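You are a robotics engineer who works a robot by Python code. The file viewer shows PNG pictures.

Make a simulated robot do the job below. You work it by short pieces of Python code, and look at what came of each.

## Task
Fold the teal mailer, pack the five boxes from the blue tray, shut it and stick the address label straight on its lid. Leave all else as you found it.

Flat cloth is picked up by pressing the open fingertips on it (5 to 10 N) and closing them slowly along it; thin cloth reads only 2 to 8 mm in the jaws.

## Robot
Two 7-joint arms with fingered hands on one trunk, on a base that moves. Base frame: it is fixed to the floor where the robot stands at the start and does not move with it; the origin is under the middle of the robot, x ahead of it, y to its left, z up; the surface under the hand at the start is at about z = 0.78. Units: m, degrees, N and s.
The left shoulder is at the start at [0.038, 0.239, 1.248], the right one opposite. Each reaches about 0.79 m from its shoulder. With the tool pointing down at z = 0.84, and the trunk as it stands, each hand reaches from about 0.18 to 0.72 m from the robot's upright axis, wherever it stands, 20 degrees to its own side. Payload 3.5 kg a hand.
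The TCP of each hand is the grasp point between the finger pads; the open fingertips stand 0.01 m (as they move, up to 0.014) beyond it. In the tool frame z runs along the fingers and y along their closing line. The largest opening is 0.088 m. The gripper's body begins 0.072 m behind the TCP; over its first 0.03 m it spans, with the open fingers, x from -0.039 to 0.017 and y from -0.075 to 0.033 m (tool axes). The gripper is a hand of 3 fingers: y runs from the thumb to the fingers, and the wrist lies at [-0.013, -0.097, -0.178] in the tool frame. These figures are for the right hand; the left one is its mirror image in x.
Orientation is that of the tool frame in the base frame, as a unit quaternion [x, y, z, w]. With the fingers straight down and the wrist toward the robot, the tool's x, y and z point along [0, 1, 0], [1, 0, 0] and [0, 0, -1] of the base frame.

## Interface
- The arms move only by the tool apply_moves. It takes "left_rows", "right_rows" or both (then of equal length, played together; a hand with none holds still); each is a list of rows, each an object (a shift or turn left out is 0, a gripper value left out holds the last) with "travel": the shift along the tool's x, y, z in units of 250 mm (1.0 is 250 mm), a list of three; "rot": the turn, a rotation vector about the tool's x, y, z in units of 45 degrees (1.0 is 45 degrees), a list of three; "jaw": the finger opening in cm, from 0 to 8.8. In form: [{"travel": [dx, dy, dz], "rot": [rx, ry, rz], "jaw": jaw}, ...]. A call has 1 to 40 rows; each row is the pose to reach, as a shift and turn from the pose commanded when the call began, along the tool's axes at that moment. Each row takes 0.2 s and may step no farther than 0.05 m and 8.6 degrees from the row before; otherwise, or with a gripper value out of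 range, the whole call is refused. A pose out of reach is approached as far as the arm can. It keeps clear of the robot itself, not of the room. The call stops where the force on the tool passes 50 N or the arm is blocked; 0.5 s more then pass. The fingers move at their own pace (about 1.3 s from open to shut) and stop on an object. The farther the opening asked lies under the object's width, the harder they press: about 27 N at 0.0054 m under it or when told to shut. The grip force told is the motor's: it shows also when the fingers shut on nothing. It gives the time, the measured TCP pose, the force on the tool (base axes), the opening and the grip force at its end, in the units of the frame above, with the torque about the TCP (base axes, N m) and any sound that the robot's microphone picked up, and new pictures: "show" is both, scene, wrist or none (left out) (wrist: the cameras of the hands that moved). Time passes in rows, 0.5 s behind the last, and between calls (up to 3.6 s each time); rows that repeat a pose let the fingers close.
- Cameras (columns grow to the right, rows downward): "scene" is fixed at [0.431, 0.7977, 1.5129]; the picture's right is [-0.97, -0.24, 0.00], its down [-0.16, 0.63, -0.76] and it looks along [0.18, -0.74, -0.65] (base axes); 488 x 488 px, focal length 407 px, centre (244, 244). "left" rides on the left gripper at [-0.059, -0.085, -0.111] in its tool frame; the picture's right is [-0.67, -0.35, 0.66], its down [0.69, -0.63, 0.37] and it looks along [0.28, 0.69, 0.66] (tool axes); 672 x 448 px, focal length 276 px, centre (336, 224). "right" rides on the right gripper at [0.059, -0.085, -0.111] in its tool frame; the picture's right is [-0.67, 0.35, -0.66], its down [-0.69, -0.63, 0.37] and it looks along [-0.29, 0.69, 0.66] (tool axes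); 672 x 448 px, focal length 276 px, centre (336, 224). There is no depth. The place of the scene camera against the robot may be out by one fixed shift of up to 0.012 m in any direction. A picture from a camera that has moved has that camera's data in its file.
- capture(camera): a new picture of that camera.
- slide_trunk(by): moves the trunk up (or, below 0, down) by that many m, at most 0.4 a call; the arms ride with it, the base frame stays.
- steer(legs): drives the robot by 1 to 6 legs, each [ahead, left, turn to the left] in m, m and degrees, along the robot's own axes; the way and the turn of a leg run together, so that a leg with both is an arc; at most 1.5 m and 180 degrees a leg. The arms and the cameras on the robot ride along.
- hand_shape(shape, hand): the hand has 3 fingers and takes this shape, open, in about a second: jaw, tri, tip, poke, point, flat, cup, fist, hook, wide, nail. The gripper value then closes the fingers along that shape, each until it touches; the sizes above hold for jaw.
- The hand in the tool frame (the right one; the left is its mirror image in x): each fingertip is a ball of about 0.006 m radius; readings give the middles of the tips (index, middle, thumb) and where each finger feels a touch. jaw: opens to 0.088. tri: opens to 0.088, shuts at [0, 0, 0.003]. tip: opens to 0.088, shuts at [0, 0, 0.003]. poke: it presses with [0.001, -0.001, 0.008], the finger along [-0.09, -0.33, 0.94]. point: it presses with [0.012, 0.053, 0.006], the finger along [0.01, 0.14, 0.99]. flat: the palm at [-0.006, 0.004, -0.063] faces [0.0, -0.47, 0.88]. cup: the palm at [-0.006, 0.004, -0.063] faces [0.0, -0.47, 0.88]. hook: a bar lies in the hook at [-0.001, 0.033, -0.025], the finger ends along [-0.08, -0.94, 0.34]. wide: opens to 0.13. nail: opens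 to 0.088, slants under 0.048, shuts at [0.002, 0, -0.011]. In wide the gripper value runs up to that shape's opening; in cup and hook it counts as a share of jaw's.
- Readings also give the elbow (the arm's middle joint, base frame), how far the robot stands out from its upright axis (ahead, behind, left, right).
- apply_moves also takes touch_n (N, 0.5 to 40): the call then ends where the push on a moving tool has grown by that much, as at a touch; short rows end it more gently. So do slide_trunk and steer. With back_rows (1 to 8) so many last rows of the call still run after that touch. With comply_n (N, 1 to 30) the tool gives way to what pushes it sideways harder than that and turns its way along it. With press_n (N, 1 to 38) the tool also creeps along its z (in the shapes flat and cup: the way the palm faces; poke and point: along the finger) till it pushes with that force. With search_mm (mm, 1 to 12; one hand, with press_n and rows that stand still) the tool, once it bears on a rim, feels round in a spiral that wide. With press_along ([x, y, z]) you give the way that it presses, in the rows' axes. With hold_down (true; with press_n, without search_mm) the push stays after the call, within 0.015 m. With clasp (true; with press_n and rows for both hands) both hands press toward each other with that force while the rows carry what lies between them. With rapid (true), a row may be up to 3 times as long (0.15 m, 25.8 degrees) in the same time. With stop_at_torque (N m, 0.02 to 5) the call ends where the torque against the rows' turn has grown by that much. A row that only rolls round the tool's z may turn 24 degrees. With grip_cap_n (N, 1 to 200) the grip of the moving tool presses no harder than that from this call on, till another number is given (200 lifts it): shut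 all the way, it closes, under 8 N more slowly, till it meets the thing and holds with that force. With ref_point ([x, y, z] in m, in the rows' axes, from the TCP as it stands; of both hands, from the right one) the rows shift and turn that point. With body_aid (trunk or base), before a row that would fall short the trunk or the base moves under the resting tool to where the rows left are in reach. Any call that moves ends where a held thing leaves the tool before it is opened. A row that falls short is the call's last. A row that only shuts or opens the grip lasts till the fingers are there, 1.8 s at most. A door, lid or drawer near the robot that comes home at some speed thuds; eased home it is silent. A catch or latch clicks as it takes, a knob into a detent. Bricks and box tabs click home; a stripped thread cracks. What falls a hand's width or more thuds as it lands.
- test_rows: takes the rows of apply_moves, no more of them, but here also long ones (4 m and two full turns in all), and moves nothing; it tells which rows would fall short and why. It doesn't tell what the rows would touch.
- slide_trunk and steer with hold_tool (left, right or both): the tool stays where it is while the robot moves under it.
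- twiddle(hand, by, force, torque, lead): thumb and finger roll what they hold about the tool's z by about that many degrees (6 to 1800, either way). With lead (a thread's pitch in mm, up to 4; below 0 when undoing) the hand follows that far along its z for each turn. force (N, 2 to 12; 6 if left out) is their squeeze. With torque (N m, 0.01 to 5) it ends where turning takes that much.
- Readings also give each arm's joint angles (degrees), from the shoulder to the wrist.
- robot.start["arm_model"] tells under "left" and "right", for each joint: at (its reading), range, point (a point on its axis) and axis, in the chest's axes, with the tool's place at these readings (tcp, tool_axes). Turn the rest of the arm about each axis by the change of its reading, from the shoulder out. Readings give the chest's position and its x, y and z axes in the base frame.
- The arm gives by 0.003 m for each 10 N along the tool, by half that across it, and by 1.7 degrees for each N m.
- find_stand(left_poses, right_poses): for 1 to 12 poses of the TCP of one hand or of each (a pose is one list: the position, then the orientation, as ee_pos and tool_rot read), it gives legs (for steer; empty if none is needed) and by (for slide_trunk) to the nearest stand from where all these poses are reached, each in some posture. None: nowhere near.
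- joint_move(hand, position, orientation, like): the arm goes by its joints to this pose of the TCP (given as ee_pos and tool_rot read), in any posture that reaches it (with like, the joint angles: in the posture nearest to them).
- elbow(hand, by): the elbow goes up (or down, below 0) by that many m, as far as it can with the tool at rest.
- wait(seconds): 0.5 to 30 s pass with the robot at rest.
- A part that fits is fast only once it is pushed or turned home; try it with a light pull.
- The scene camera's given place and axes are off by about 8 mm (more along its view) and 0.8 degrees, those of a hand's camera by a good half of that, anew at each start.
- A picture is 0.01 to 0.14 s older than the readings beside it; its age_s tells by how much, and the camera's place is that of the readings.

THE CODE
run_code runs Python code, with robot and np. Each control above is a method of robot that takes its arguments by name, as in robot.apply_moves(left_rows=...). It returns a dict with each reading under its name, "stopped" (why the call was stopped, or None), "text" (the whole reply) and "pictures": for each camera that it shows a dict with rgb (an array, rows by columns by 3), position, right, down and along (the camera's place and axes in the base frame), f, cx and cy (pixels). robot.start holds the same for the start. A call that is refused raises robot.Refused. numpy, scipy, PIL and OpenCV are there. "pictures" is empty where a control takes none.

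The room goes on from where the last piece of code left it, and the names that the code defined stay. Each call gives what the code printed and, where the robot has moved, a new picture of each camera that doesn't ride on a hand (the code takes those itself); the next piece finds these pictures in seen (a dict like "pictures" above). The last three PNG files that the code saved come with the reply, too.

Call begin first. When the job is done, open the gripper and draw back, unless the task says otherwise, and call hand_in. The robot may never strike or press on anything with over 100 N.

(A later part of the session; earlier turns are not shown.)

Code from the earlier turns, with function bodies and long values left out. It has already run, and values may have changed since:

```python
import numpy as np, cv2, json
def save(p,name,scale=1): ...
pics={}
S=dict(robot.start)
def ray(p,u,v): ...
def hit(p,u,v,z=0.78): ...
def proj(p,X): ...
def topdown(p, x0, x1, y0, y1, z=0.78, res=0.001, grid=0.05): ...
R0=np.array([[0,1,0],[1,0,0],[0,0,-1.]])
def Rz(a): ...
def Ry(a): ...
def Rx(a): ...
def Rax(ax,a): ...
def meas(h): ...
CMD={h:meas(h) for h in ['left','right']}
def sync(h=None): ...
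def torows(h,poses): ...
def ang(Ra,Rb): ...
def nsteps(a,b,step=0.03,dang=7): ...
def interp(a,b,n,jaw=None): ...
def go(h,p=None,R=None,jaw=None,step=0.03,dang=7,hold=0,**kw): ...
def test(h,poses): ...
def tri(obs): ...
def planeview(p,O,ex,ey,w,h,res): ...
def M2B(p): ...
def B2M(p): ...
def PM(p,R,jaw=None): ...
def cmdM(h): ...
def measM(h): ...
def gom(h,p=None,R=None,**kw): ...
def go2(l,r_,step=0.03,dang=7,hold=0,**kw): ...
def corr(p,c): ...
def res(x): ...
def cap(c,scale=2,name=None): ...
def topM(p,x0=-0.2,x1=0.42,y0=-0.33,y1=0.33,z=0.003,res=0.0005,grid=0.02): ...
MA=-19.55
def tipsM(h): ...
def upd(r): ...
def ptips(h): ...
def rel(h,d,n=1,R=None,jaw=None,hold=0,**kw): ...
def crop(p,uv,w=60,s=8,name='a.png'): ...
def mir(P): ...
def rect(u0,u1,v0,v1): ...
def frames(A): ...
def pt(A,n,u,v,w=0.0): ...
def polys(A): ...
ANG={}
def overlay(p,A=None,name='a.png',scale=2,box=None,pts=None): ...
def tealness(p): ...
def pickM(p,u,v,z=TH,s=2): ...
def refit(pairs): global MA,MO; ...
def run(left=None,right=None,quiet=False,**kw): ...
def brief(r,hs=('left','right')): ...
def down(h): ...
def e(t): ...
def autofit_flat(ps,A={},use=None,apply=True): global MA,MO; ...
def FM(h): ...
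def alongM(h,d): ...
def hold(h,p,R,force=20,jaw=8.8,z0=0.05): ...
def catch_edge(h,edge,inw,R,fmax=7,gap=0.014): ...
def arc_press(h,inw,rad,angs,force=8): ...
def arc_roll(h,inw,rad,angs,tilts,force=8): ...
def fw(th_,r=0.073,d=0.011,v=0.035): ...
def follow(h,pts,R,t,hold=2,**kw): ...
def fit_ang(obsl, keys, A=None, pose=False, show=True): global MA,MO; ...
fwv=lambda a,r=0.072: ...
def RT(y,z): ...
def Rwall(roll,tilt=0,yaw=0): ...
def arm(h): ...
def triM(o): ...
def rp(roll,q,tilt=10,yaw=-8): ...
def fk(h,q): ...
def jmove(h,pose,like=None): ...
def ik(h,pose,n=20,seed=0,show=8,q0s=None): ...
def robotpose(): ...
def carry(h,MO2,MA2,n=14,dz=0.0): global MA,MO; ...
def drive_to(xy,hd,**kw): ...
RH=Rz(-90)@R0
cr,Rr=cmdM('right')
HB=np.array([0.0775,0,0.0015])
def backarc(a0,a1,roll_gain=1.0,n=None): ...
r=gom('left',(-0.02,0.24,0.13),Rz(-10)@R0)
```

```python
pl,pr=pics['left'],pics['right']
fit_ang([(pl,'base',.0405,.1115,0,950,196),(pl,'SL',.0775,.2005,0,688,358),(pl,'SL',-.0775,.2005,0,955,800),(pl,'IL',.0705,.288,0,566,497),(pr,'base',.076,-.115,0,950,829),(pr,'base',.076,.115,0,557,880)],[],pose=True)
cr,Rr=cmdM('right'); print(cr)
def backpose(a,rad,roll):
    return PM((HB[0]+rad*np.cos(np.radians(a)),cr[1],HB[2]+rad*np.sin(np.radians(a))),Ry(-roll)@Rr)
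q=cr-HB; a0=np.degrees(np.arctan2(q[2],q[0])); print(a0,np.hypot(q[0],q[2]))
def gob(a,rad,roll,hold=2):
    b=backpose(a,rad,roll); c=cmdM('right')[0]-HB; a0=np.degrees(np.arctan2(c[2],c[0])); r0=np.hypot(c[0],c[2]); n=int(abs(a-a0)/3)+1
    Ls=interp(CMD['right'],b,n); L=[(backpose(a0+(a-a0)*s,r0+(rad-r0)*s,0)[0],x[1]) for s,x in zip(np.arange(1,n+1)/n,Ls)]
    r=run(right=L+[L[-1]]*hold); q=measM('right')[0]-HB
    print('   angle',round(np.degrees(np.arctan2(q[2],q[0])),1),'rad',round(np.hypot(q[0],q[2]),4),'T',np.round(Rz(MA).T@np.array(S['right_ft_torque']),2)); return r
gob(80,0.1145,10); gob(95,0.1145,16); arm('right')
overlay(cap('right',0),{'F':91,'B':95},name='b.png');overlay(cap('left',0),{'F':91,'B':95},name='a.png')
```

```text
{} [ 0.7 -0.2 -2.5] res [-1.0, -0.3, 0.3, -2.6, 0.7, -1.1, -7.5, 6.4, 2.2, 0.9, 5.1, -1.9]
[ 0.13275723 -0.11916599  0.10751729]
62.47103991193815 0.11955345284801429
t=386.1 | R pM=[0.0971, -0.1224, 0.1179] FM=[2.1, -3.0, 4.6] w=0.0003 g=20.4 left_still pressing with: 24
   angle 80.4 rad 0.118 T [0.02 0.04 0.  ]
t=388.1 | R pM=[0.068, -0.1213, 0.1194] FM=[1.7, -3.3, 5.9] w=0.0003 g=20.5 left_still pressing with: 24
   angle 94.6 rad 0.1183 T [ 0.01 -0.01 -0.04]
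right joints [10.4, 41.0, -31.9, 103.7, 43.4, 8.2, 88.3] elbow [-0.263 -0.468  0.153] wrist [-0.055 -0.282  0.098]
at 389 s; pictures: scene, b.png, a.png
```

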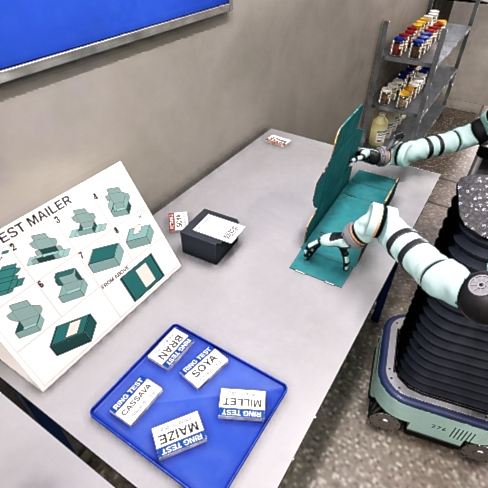

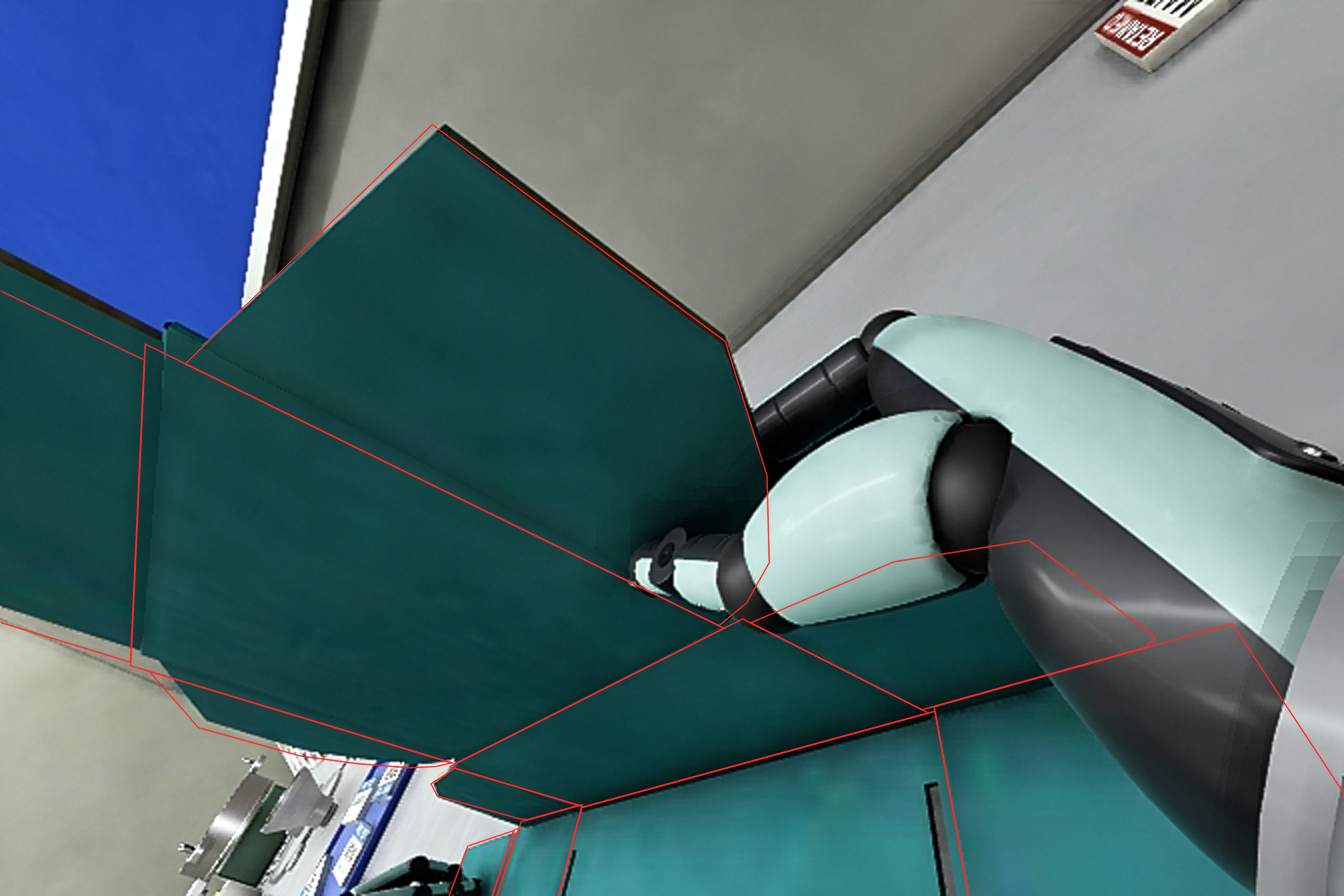

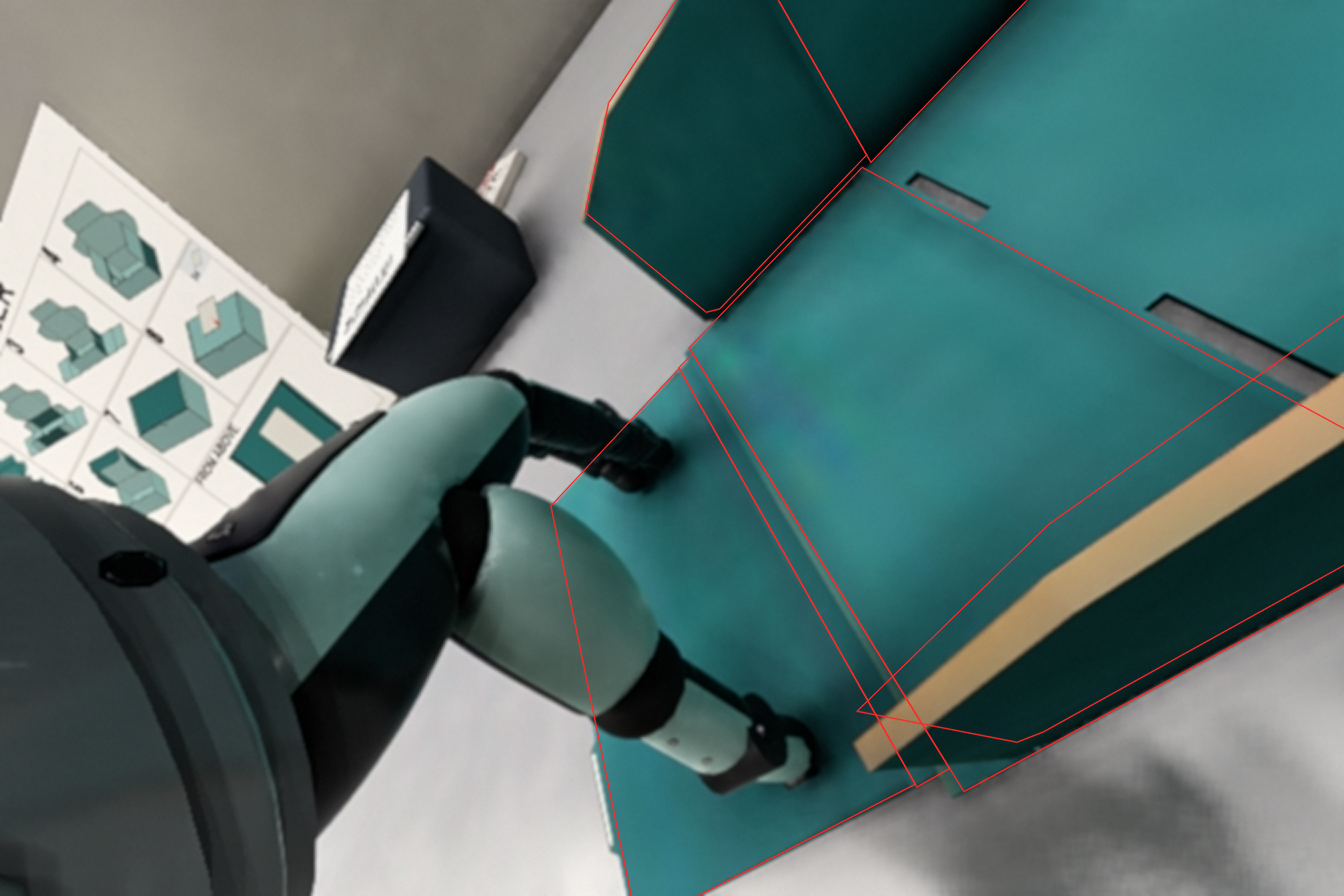

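```python
gob(108,0.1155,18); gob(119,0.1155,19,hold=4); arm('right')
overlay(cap('left',0),{'F':90,'B':120},name='a.png')
gob(100,0.1165,16); gob(90,0.117,16,hold=4)
overlay(cap('left',0),{'F':90,'B':90},name='b.png')
```

```text
t=392.9 | R pM=[0.0413, -0.1218, 0.1145] FM=[0.0, -2.3, 7.5] w=0.0003 g=19.5 left_still pressing with: 24
   angle 107.8 rad 0.1187 T [ 0.   -0.15 -0.01]
t=394.9 | R pM=[0.0212, -0.1209, 0.1055] FM=[0.2, -2.6, 6.5] w=0.0003 g=20.0 left_still pressing with: 24
   angle 118.4 rad 0.1182 T [ 0.03 -0.19  0.  ]
right joints [3.5, 40.2, -33.1, 107.2, 38.2, 14.4, 82.7] elbow [-0.299 -0.475  0.146] wrist [-0.1   -0.282  0.077]
t=398.4 | R pM=[0.0564, -0.1225, 0.1175] FM=[0.9, -2.2, 0.2] w=0.0003 g=20.3 left_still pressing with: 24
   angle 100.3 rad 0.1179 T [-0.02 -0.11  0.01]
t=400.9 | R pM=[0.0797, -0.1211, 0.1165] FM=[0.7, -1.0, 0.0] w=0.0003 g=20.2 left_still pressing with: 24
   angle 88.9 rad 0.115 T [ 0.01 -0.04  0.04]
at 401 s; pictures: scene, a.png, b.png
```

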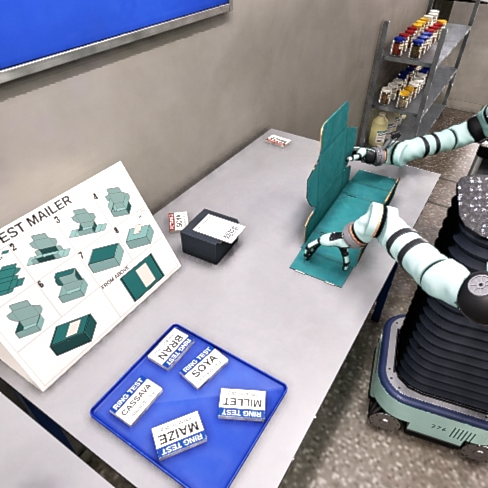

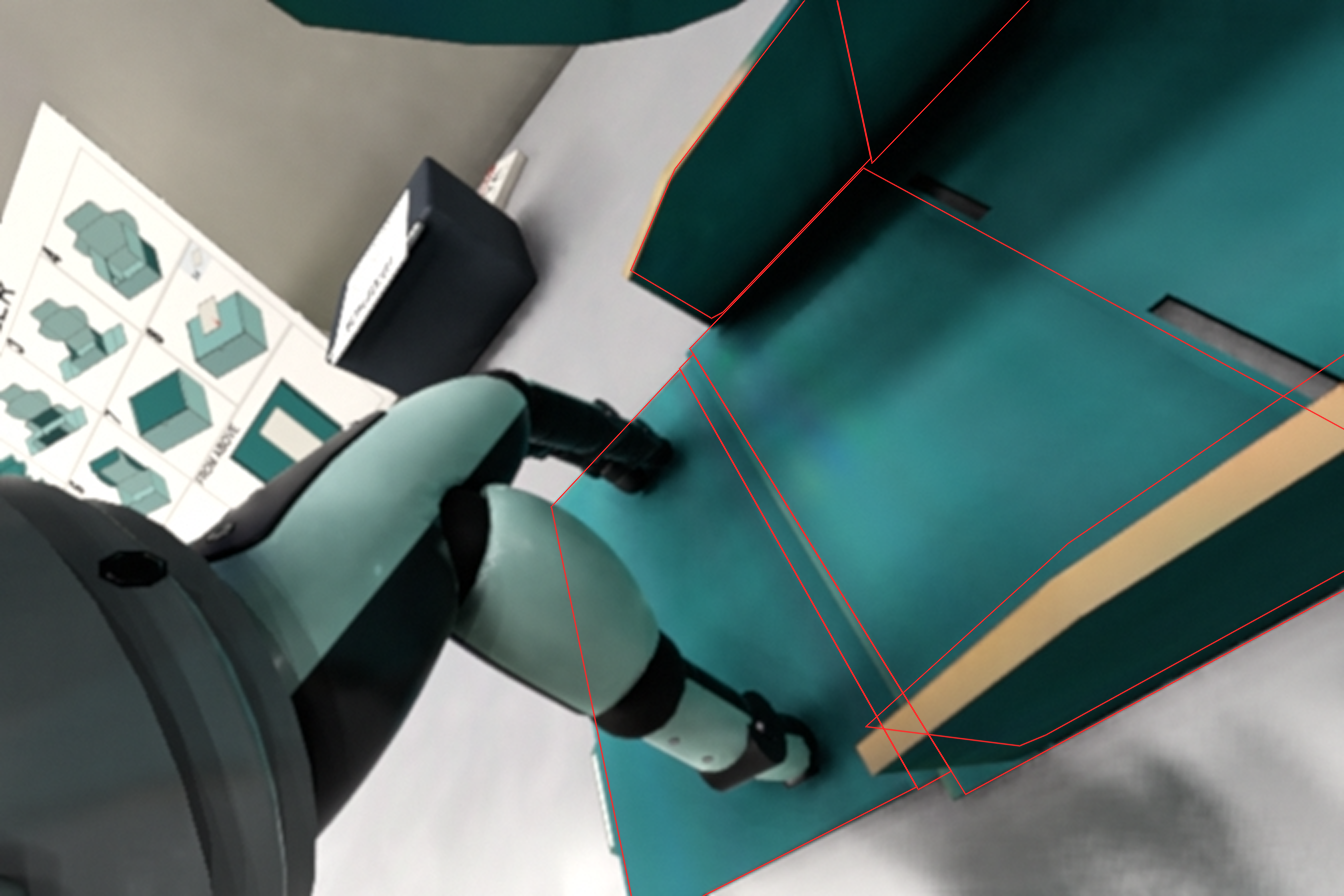

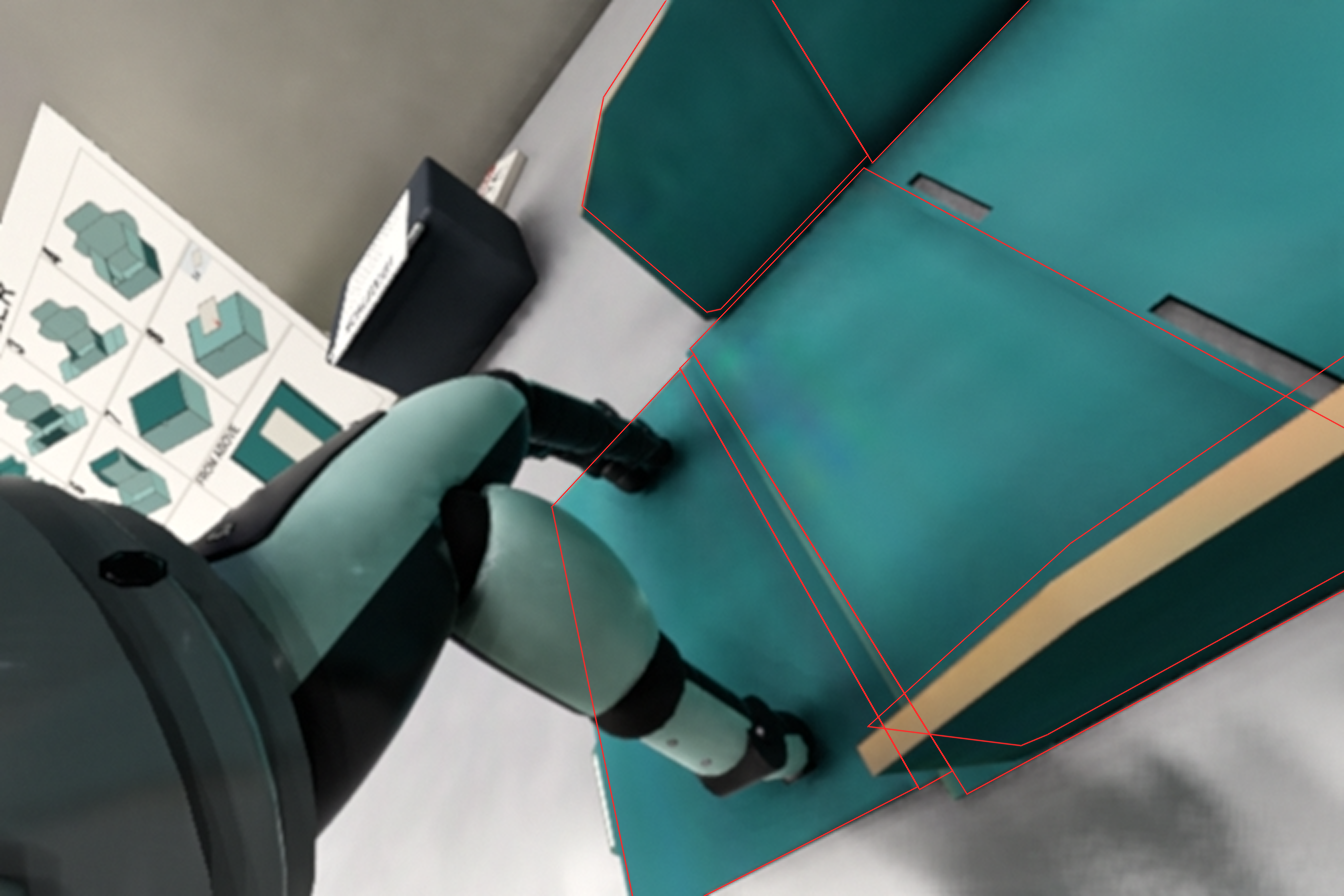

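```python
r=gom('right',jaw=4.0,hold=4)
r=rel('right',(-0.01,-0.09,0.01),n=6,hold=2)
r=upd(robot.wait(seconds=3))
overlay(cap('left',0),{'F':90,'B':90},name='a.png');overlay(cap('right',0),{'F':90,'B':90},name='b.png')
```

```text
t=405.5 | R pM=[0.0789, -0.1202, 0.1167] FM=[0.2, -0.7, 0.4] w=0.0401 g=0.0 left_still pressing with: 24
t=407.3 | R pM=[0.0689, -0.2113, 0.1269] FM=[-0.4, -0.2, 0.3] w=0.0401 g=0.1 left_still pressing with: 24
at 412 s; pictures: scene, a.png, b.png
```

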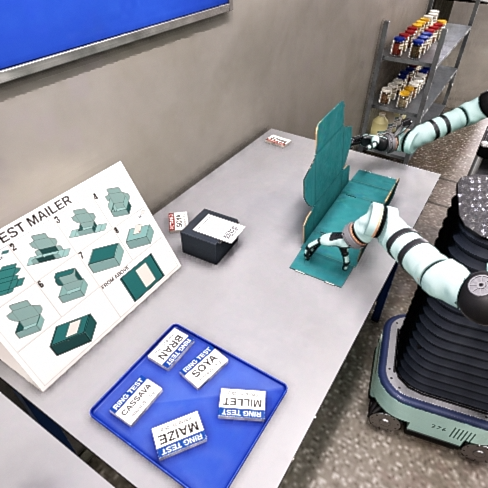

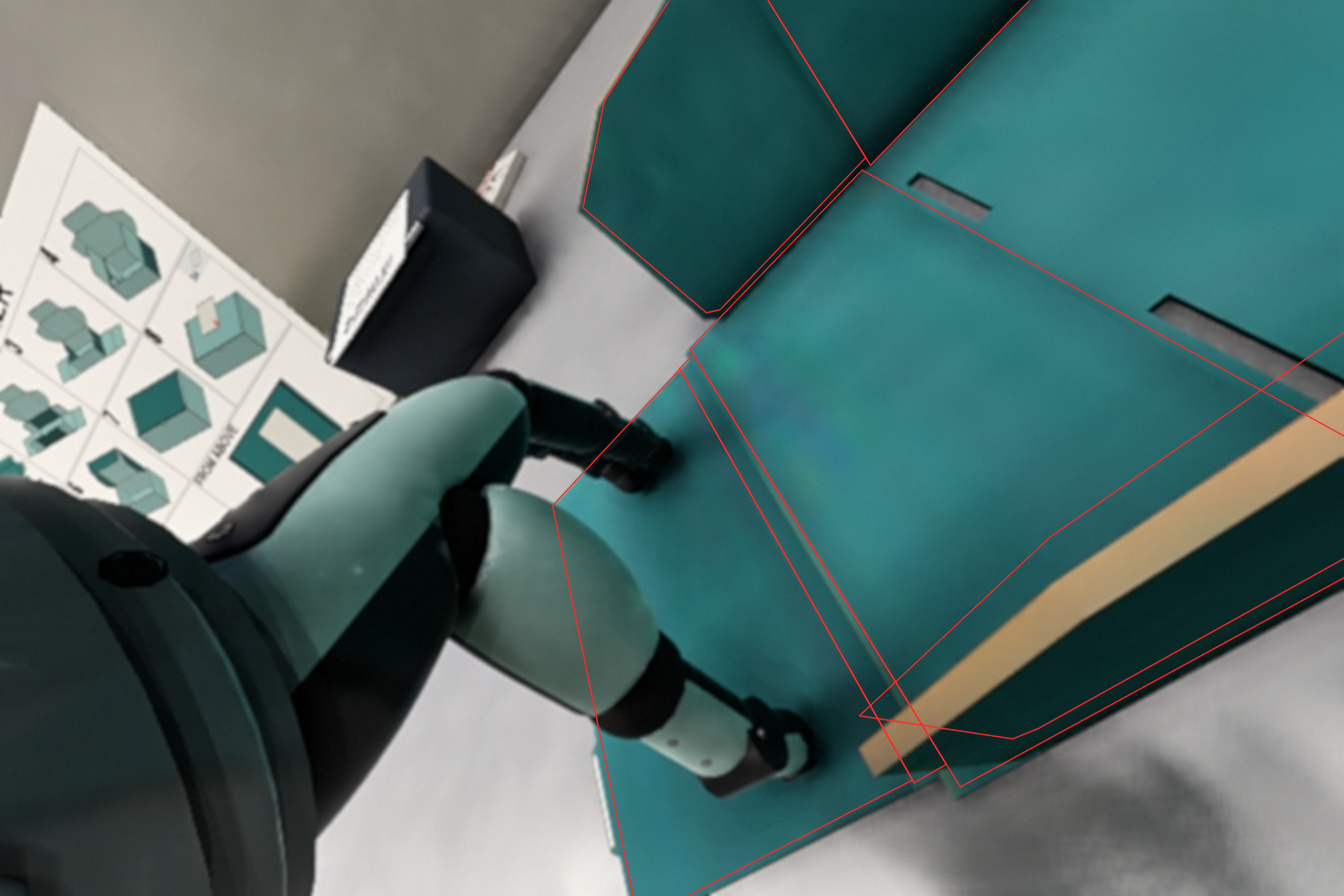

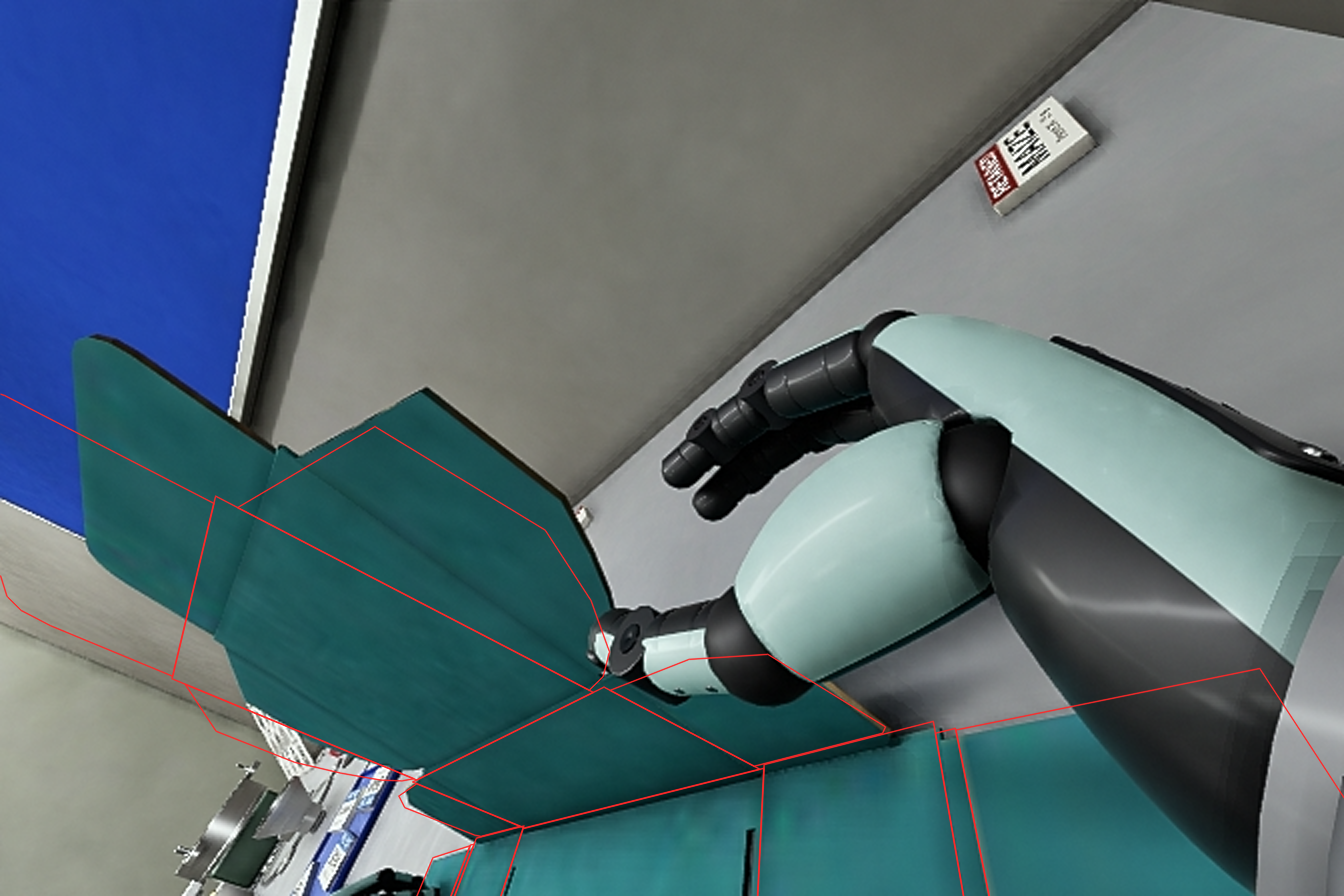

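```python
pl,pr=pics['left'],pics['right']
r=gom('right',(-0.03,-0.25,0.13),Rz(60)@Ry(-15)@R0,jaw=8.8,hold=2); arm('right')
ANG.update({'F':89,'B':88,'lid':-6})
pr2=cap('right',0); overlay(pr2,name='b.png')
```

```text
t=417.5 | R pM=[-0.0291, -0.2507, 0.1291] FM=[-0.2, 0.1, -0.2] w=0.0817 g=0.1 left_still pressing with: 24
right joints [75.7, 100.1, -105.8, 134.5, -9.5, -3.6, 85.7] elbow [-0.208 -0.567  0.457] wrist [-0.087 -0.38   0.275]
at 418 s; pictures: scene, b.png
```

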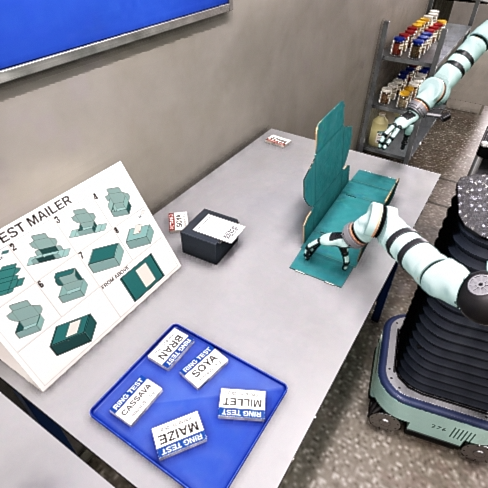

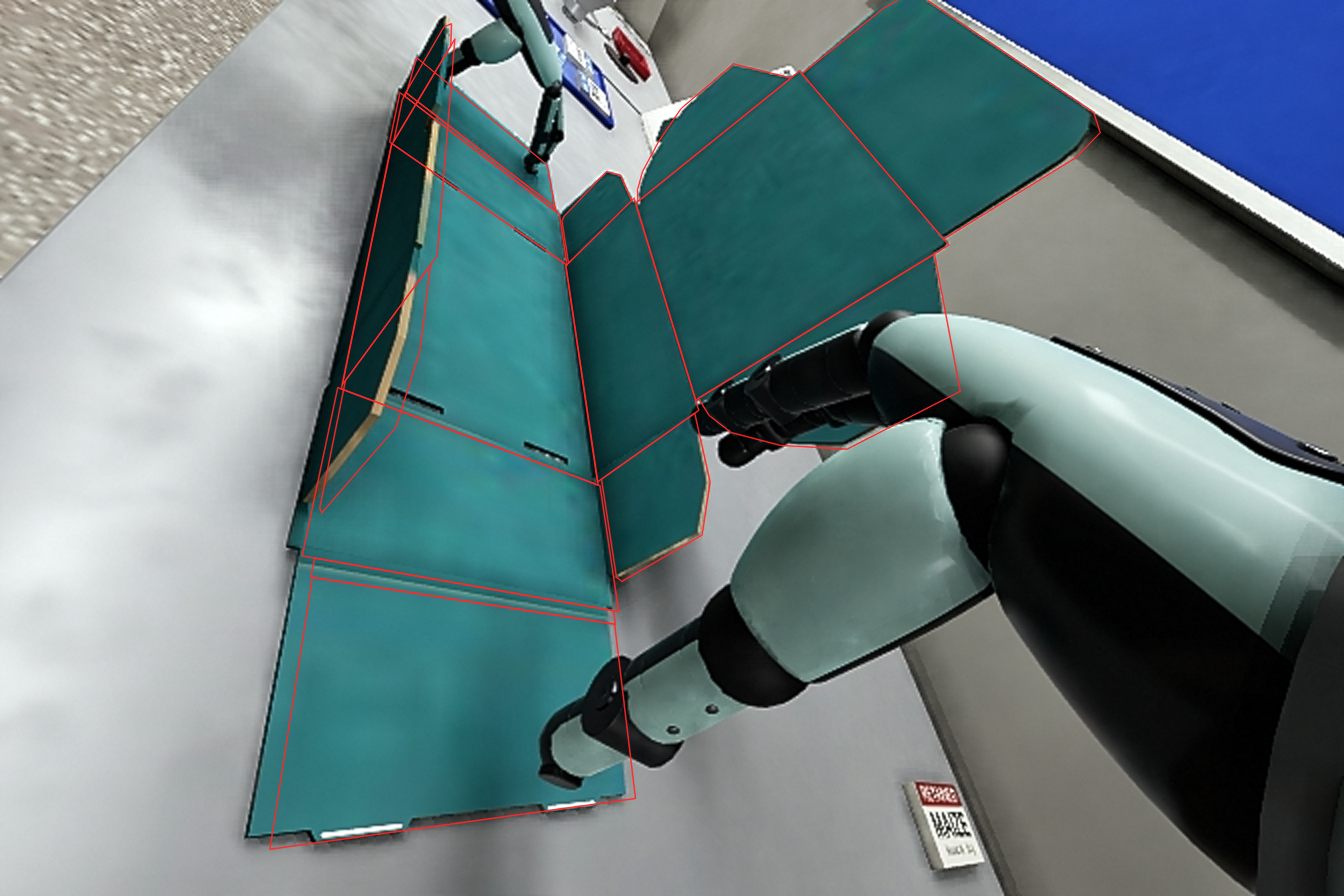

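```python
fit_ang([(pr2,'IR',-.0705,-.288,0,248,835),(pr2,'IR',.0705,-.288,0,624,794),(pr2,'SR',-.0775,-.2005,0,289,546),(pr2,'base',-.0405,-.1115,0,416,402),(pr2,'base',.0405,-.1115,0,546,453),(pr2,'base',.0405,.1115,0,530,240),
 (pr2,'F',-.160,-.115,0,424,246),(pr2,'FeR',-.153,-.161,0,382,413),(pr2,'BeR',.141,-.186,0,699,531),(pr2,'lid',.308,-.107,0,944,243),(pr2,'BeL',.141,.186,0,608,172),
 (pl,'base',.0405,.1115,0,950,196),(pl,'SL',.0775,.2005,0,690,355),(pl,'SL',-.0775,.2005,0,958,797),(pl,'FeL',-.141,.186,0,860,748),(pl,'BeL',.141,.186,0,586,207)],['F','B','lid'],pose=True)
overlay(pr2,name='b.png')
```

```text
{'F': np.float64(89.1), 'B': np.float64(87.5), 'lid': np.float64(-5.7)} [-2.7  0.7 -0.4] res [1.3, 5.9, 1.9, 2.5, 0.5, 2.2, -1.7, 1.3, 0.5, 2.2, 0.1, 1.6, 2.3, 1.4, 13.6, -35.0, -0.7, 1.2, 1.5, -0.4, -1.2, -0.5, 1.5, -0.4, 0.4, -2.1, 0.9, 0.6, 1.7, -0.7, -2.0, -0.1]
at 418 s; pictures: b.png
```

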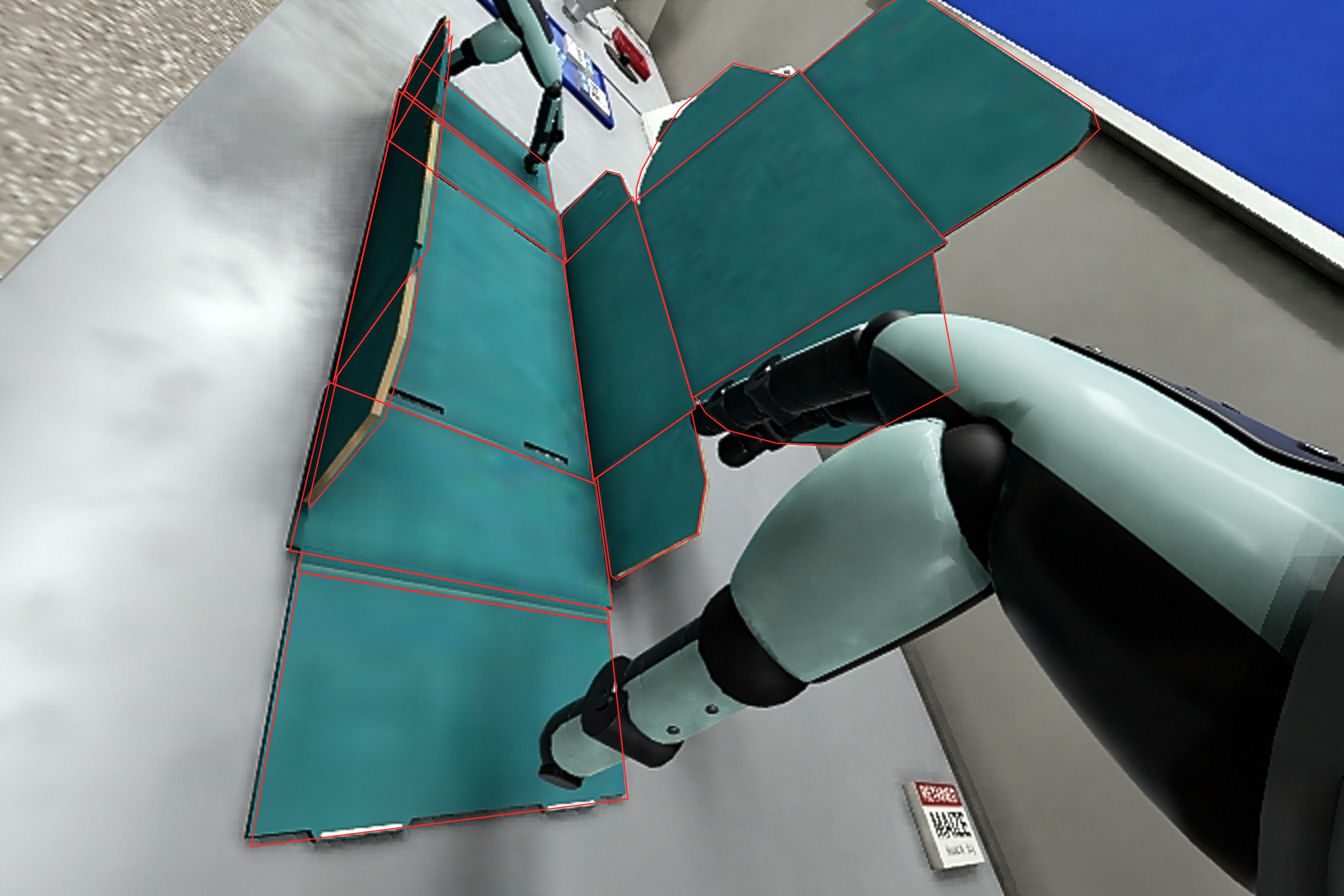

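```python
ANG['F']=87
r=upd(robot.hand_shape(shape='poke',hand='right')); brief(r); print(S['right_fingertips'])
def Rside(s,tilt,yaw=0):
    # s=-1 right side, +1 left side; fingers point inward and down, tool y ahead
    return Rz(yaw)@RT((1,0,0),(0,-s*np.cos(np.radians(tilt)),-np.sin(np.radians(tilt))))
def earp(e,s,phi,r=0.057,d=0.0095,z=0.03):
    a=np.radians(phi); return np.array([e*0.0775,s*0.115,z])+r*np.array([-e*np.sin(a),s*np.cos(a),0])+d*np.array([e*np.cos(a),s*np.sin(a),0])
pk=np.array(S['right_fingertips'][0])
Re=Rside(-1,35,0)
pts=[(0.06,-0.26,0.08),(0.10,-0.215,0.045),earp(1,-1,-10)]+[earp(1,-1,a) for a in (0,30,60,90,125)]
test('right',[PM(np.array(q)-Re@pk,Re) for q in pts])
```

```text
t=421.3 | L pM=[-0.0087, 0.2312, 0.0103] FM=[-3.3, 1.5, 25.3] w=0.0764 g=0.0 | R pM=[-0.0245, -0.2514, 0.1288] FM=[0.4, -0.3, 0.1] w=0.0001 g=0.2 left_still pressing with: 24
[[0.0025, 0.0061, 0.0053], [-0.0068, -0.003, -0.0373], [0.0092, 0.0021, -0.0312]]
every row is in reach
right fingertips at the last pose, as now bent (base frame): [[0.33, -0.337, 0.811], [0.31, -0.373, 0.828], [0.317, -0.361, 0.836]]
at 421 s; pictures: scene
```

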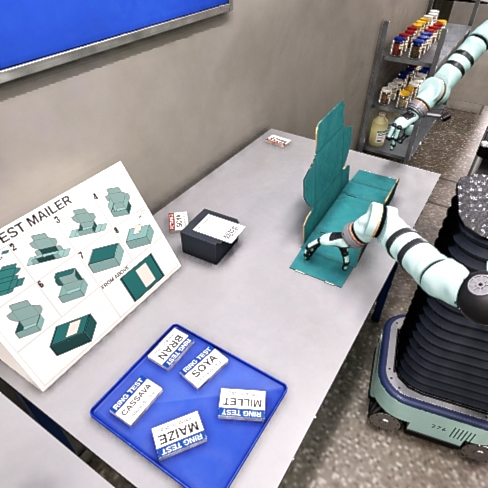

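```python
follow('right',pts[:2],Re,pk,step=0.03); arm('right'); print(S['right_fingertips']); pk=np.array(S['right_fingertips'][0])
follow('right',[earp(1,-1,-10)],Re,pk,step=0.012)
cap('right',name='a.png')
follow('right',[earp(1,-1,a) for a in range(0,41,10)],Re,pk)
follow('right',[earp(1,-1,a) for a in range(50,91,10)],Re,pk)
overlay(cap('right',0),{**ANG,'BeR':90},name='b.png')
```

```text
r [ 0.0988 -0.2139  0.0456] F [ 0.1 -0.1  0.1] None []
right joints [27.6, 68.8, -53.8, 100.7, 17.2, -1.7, 113.8] elbow [-0.186 -0.54   0.276] wrist [-0.005 -0.373  0.137]
[[0.0024, -0.0006, 0.0021], [-0.0074, -0.0022, -0.0398], [0.005, -0.0031, -0.0339]]
r [ 0.0977 -0.1712  0.0302] F [ 0.  -3.8  1.2] [None, None, [0.0821, -0.1863, 0.0447]] []
r [ 0.049  -0.1647  0.0289] F [ 1.  -0.4 -0.2] [[0.0487, -0.1618, 0.0274], None, None] []
r [ 0.021  -0.1249  0.0294] F [ 0.6 -0.8  0. ] [[0.0234, -0.1186, 0.0271], None, None] []
at 437 s; pictures: scene, a.png, b.png
```

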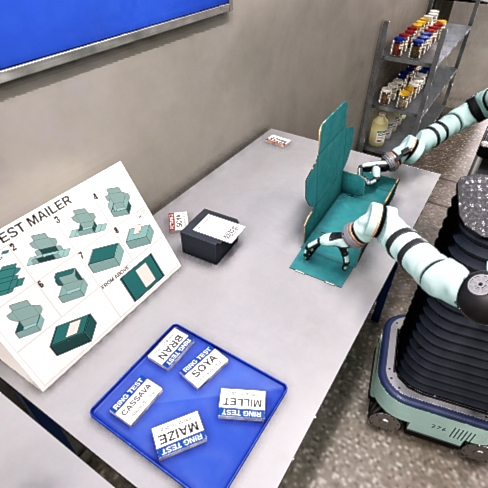

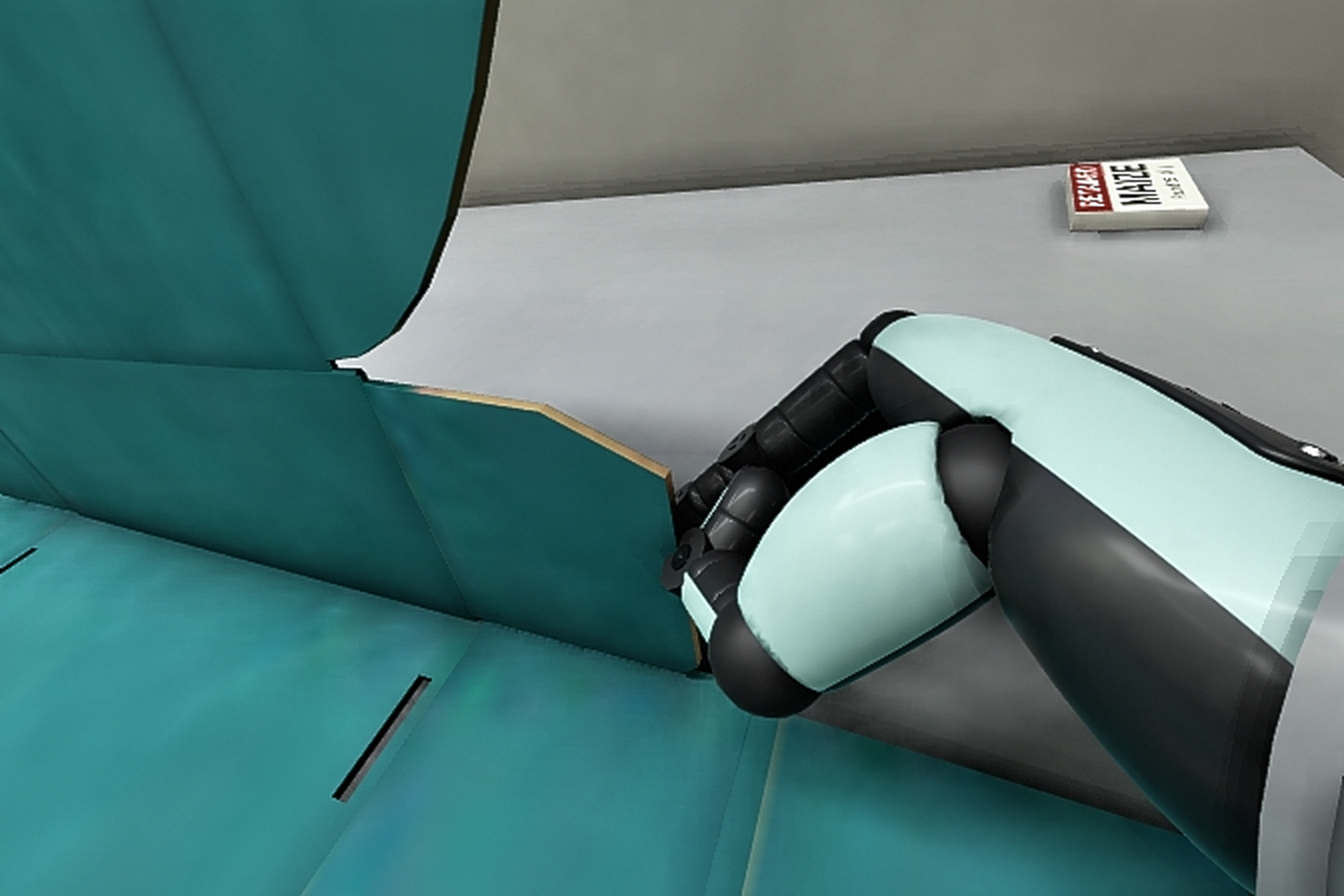

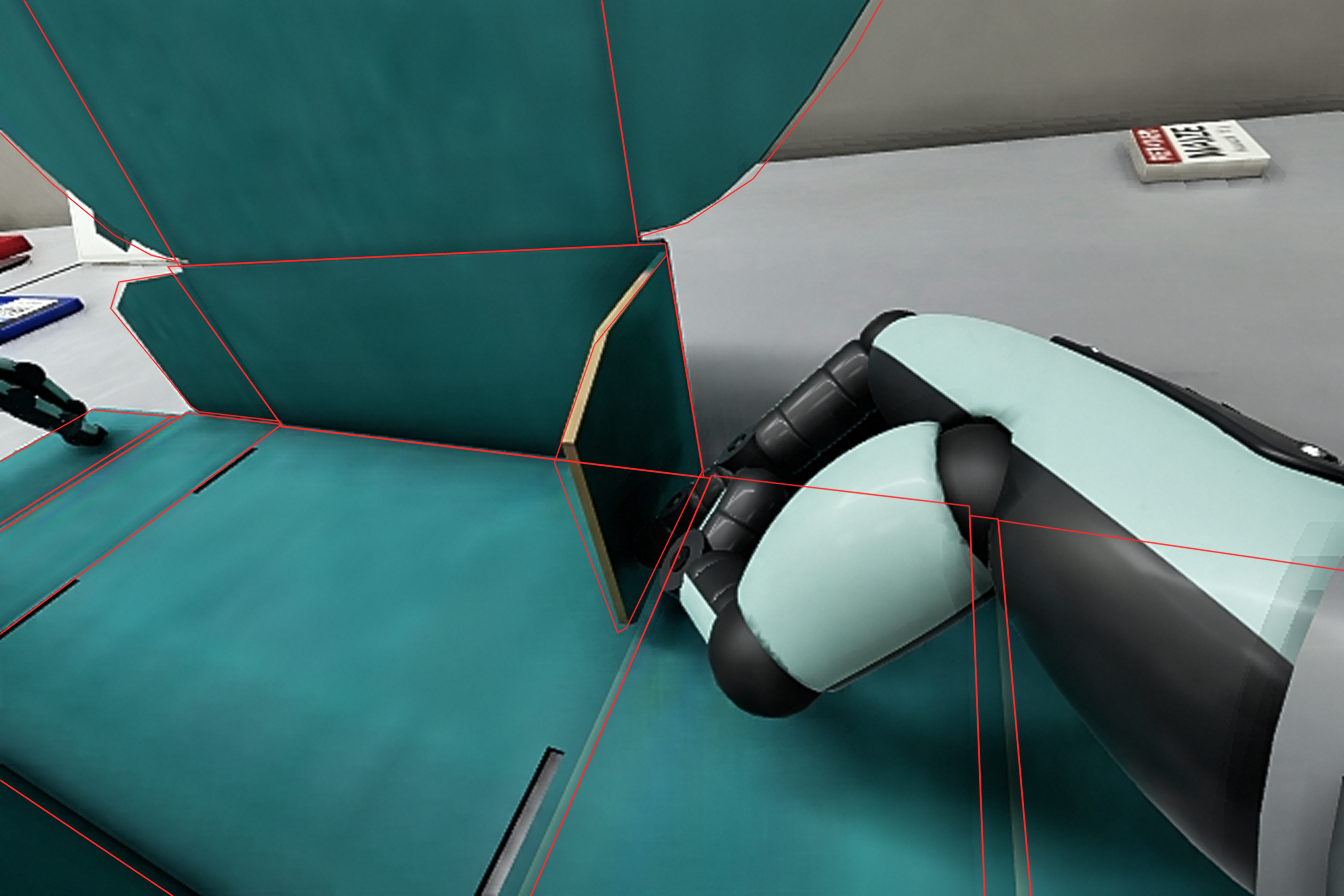

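```python
follow('right',[earp(1,-1,a) for a in (100,110,118,125)],Re,pk,hold=4)
overlay(cap('right',0),{**ANG,'BeR':125},name='a.png')
follow('right',[earp(1,-1,a) for a in (110,95,80)]+[(0.02,-0.17,0.05)],Re,pk,hold=4)
overlay(cap('right',0),{**ANG,'BeR':92},name='b.png');overlay(cap('left',0),{**ANG,'BeR':92},name='c.png')
```

```text
r [ 0.0255 -0.0913  0.0301] F [-0.5 -0.6  0.2] [[0.033, -0.0841, 0.0277], None, None] []
r [ 0.021  -0.1693  0.0494] F [0.1 0.3 0.1] None []
at 448 s; pictures: scene, a.png, b.png, c.png
```

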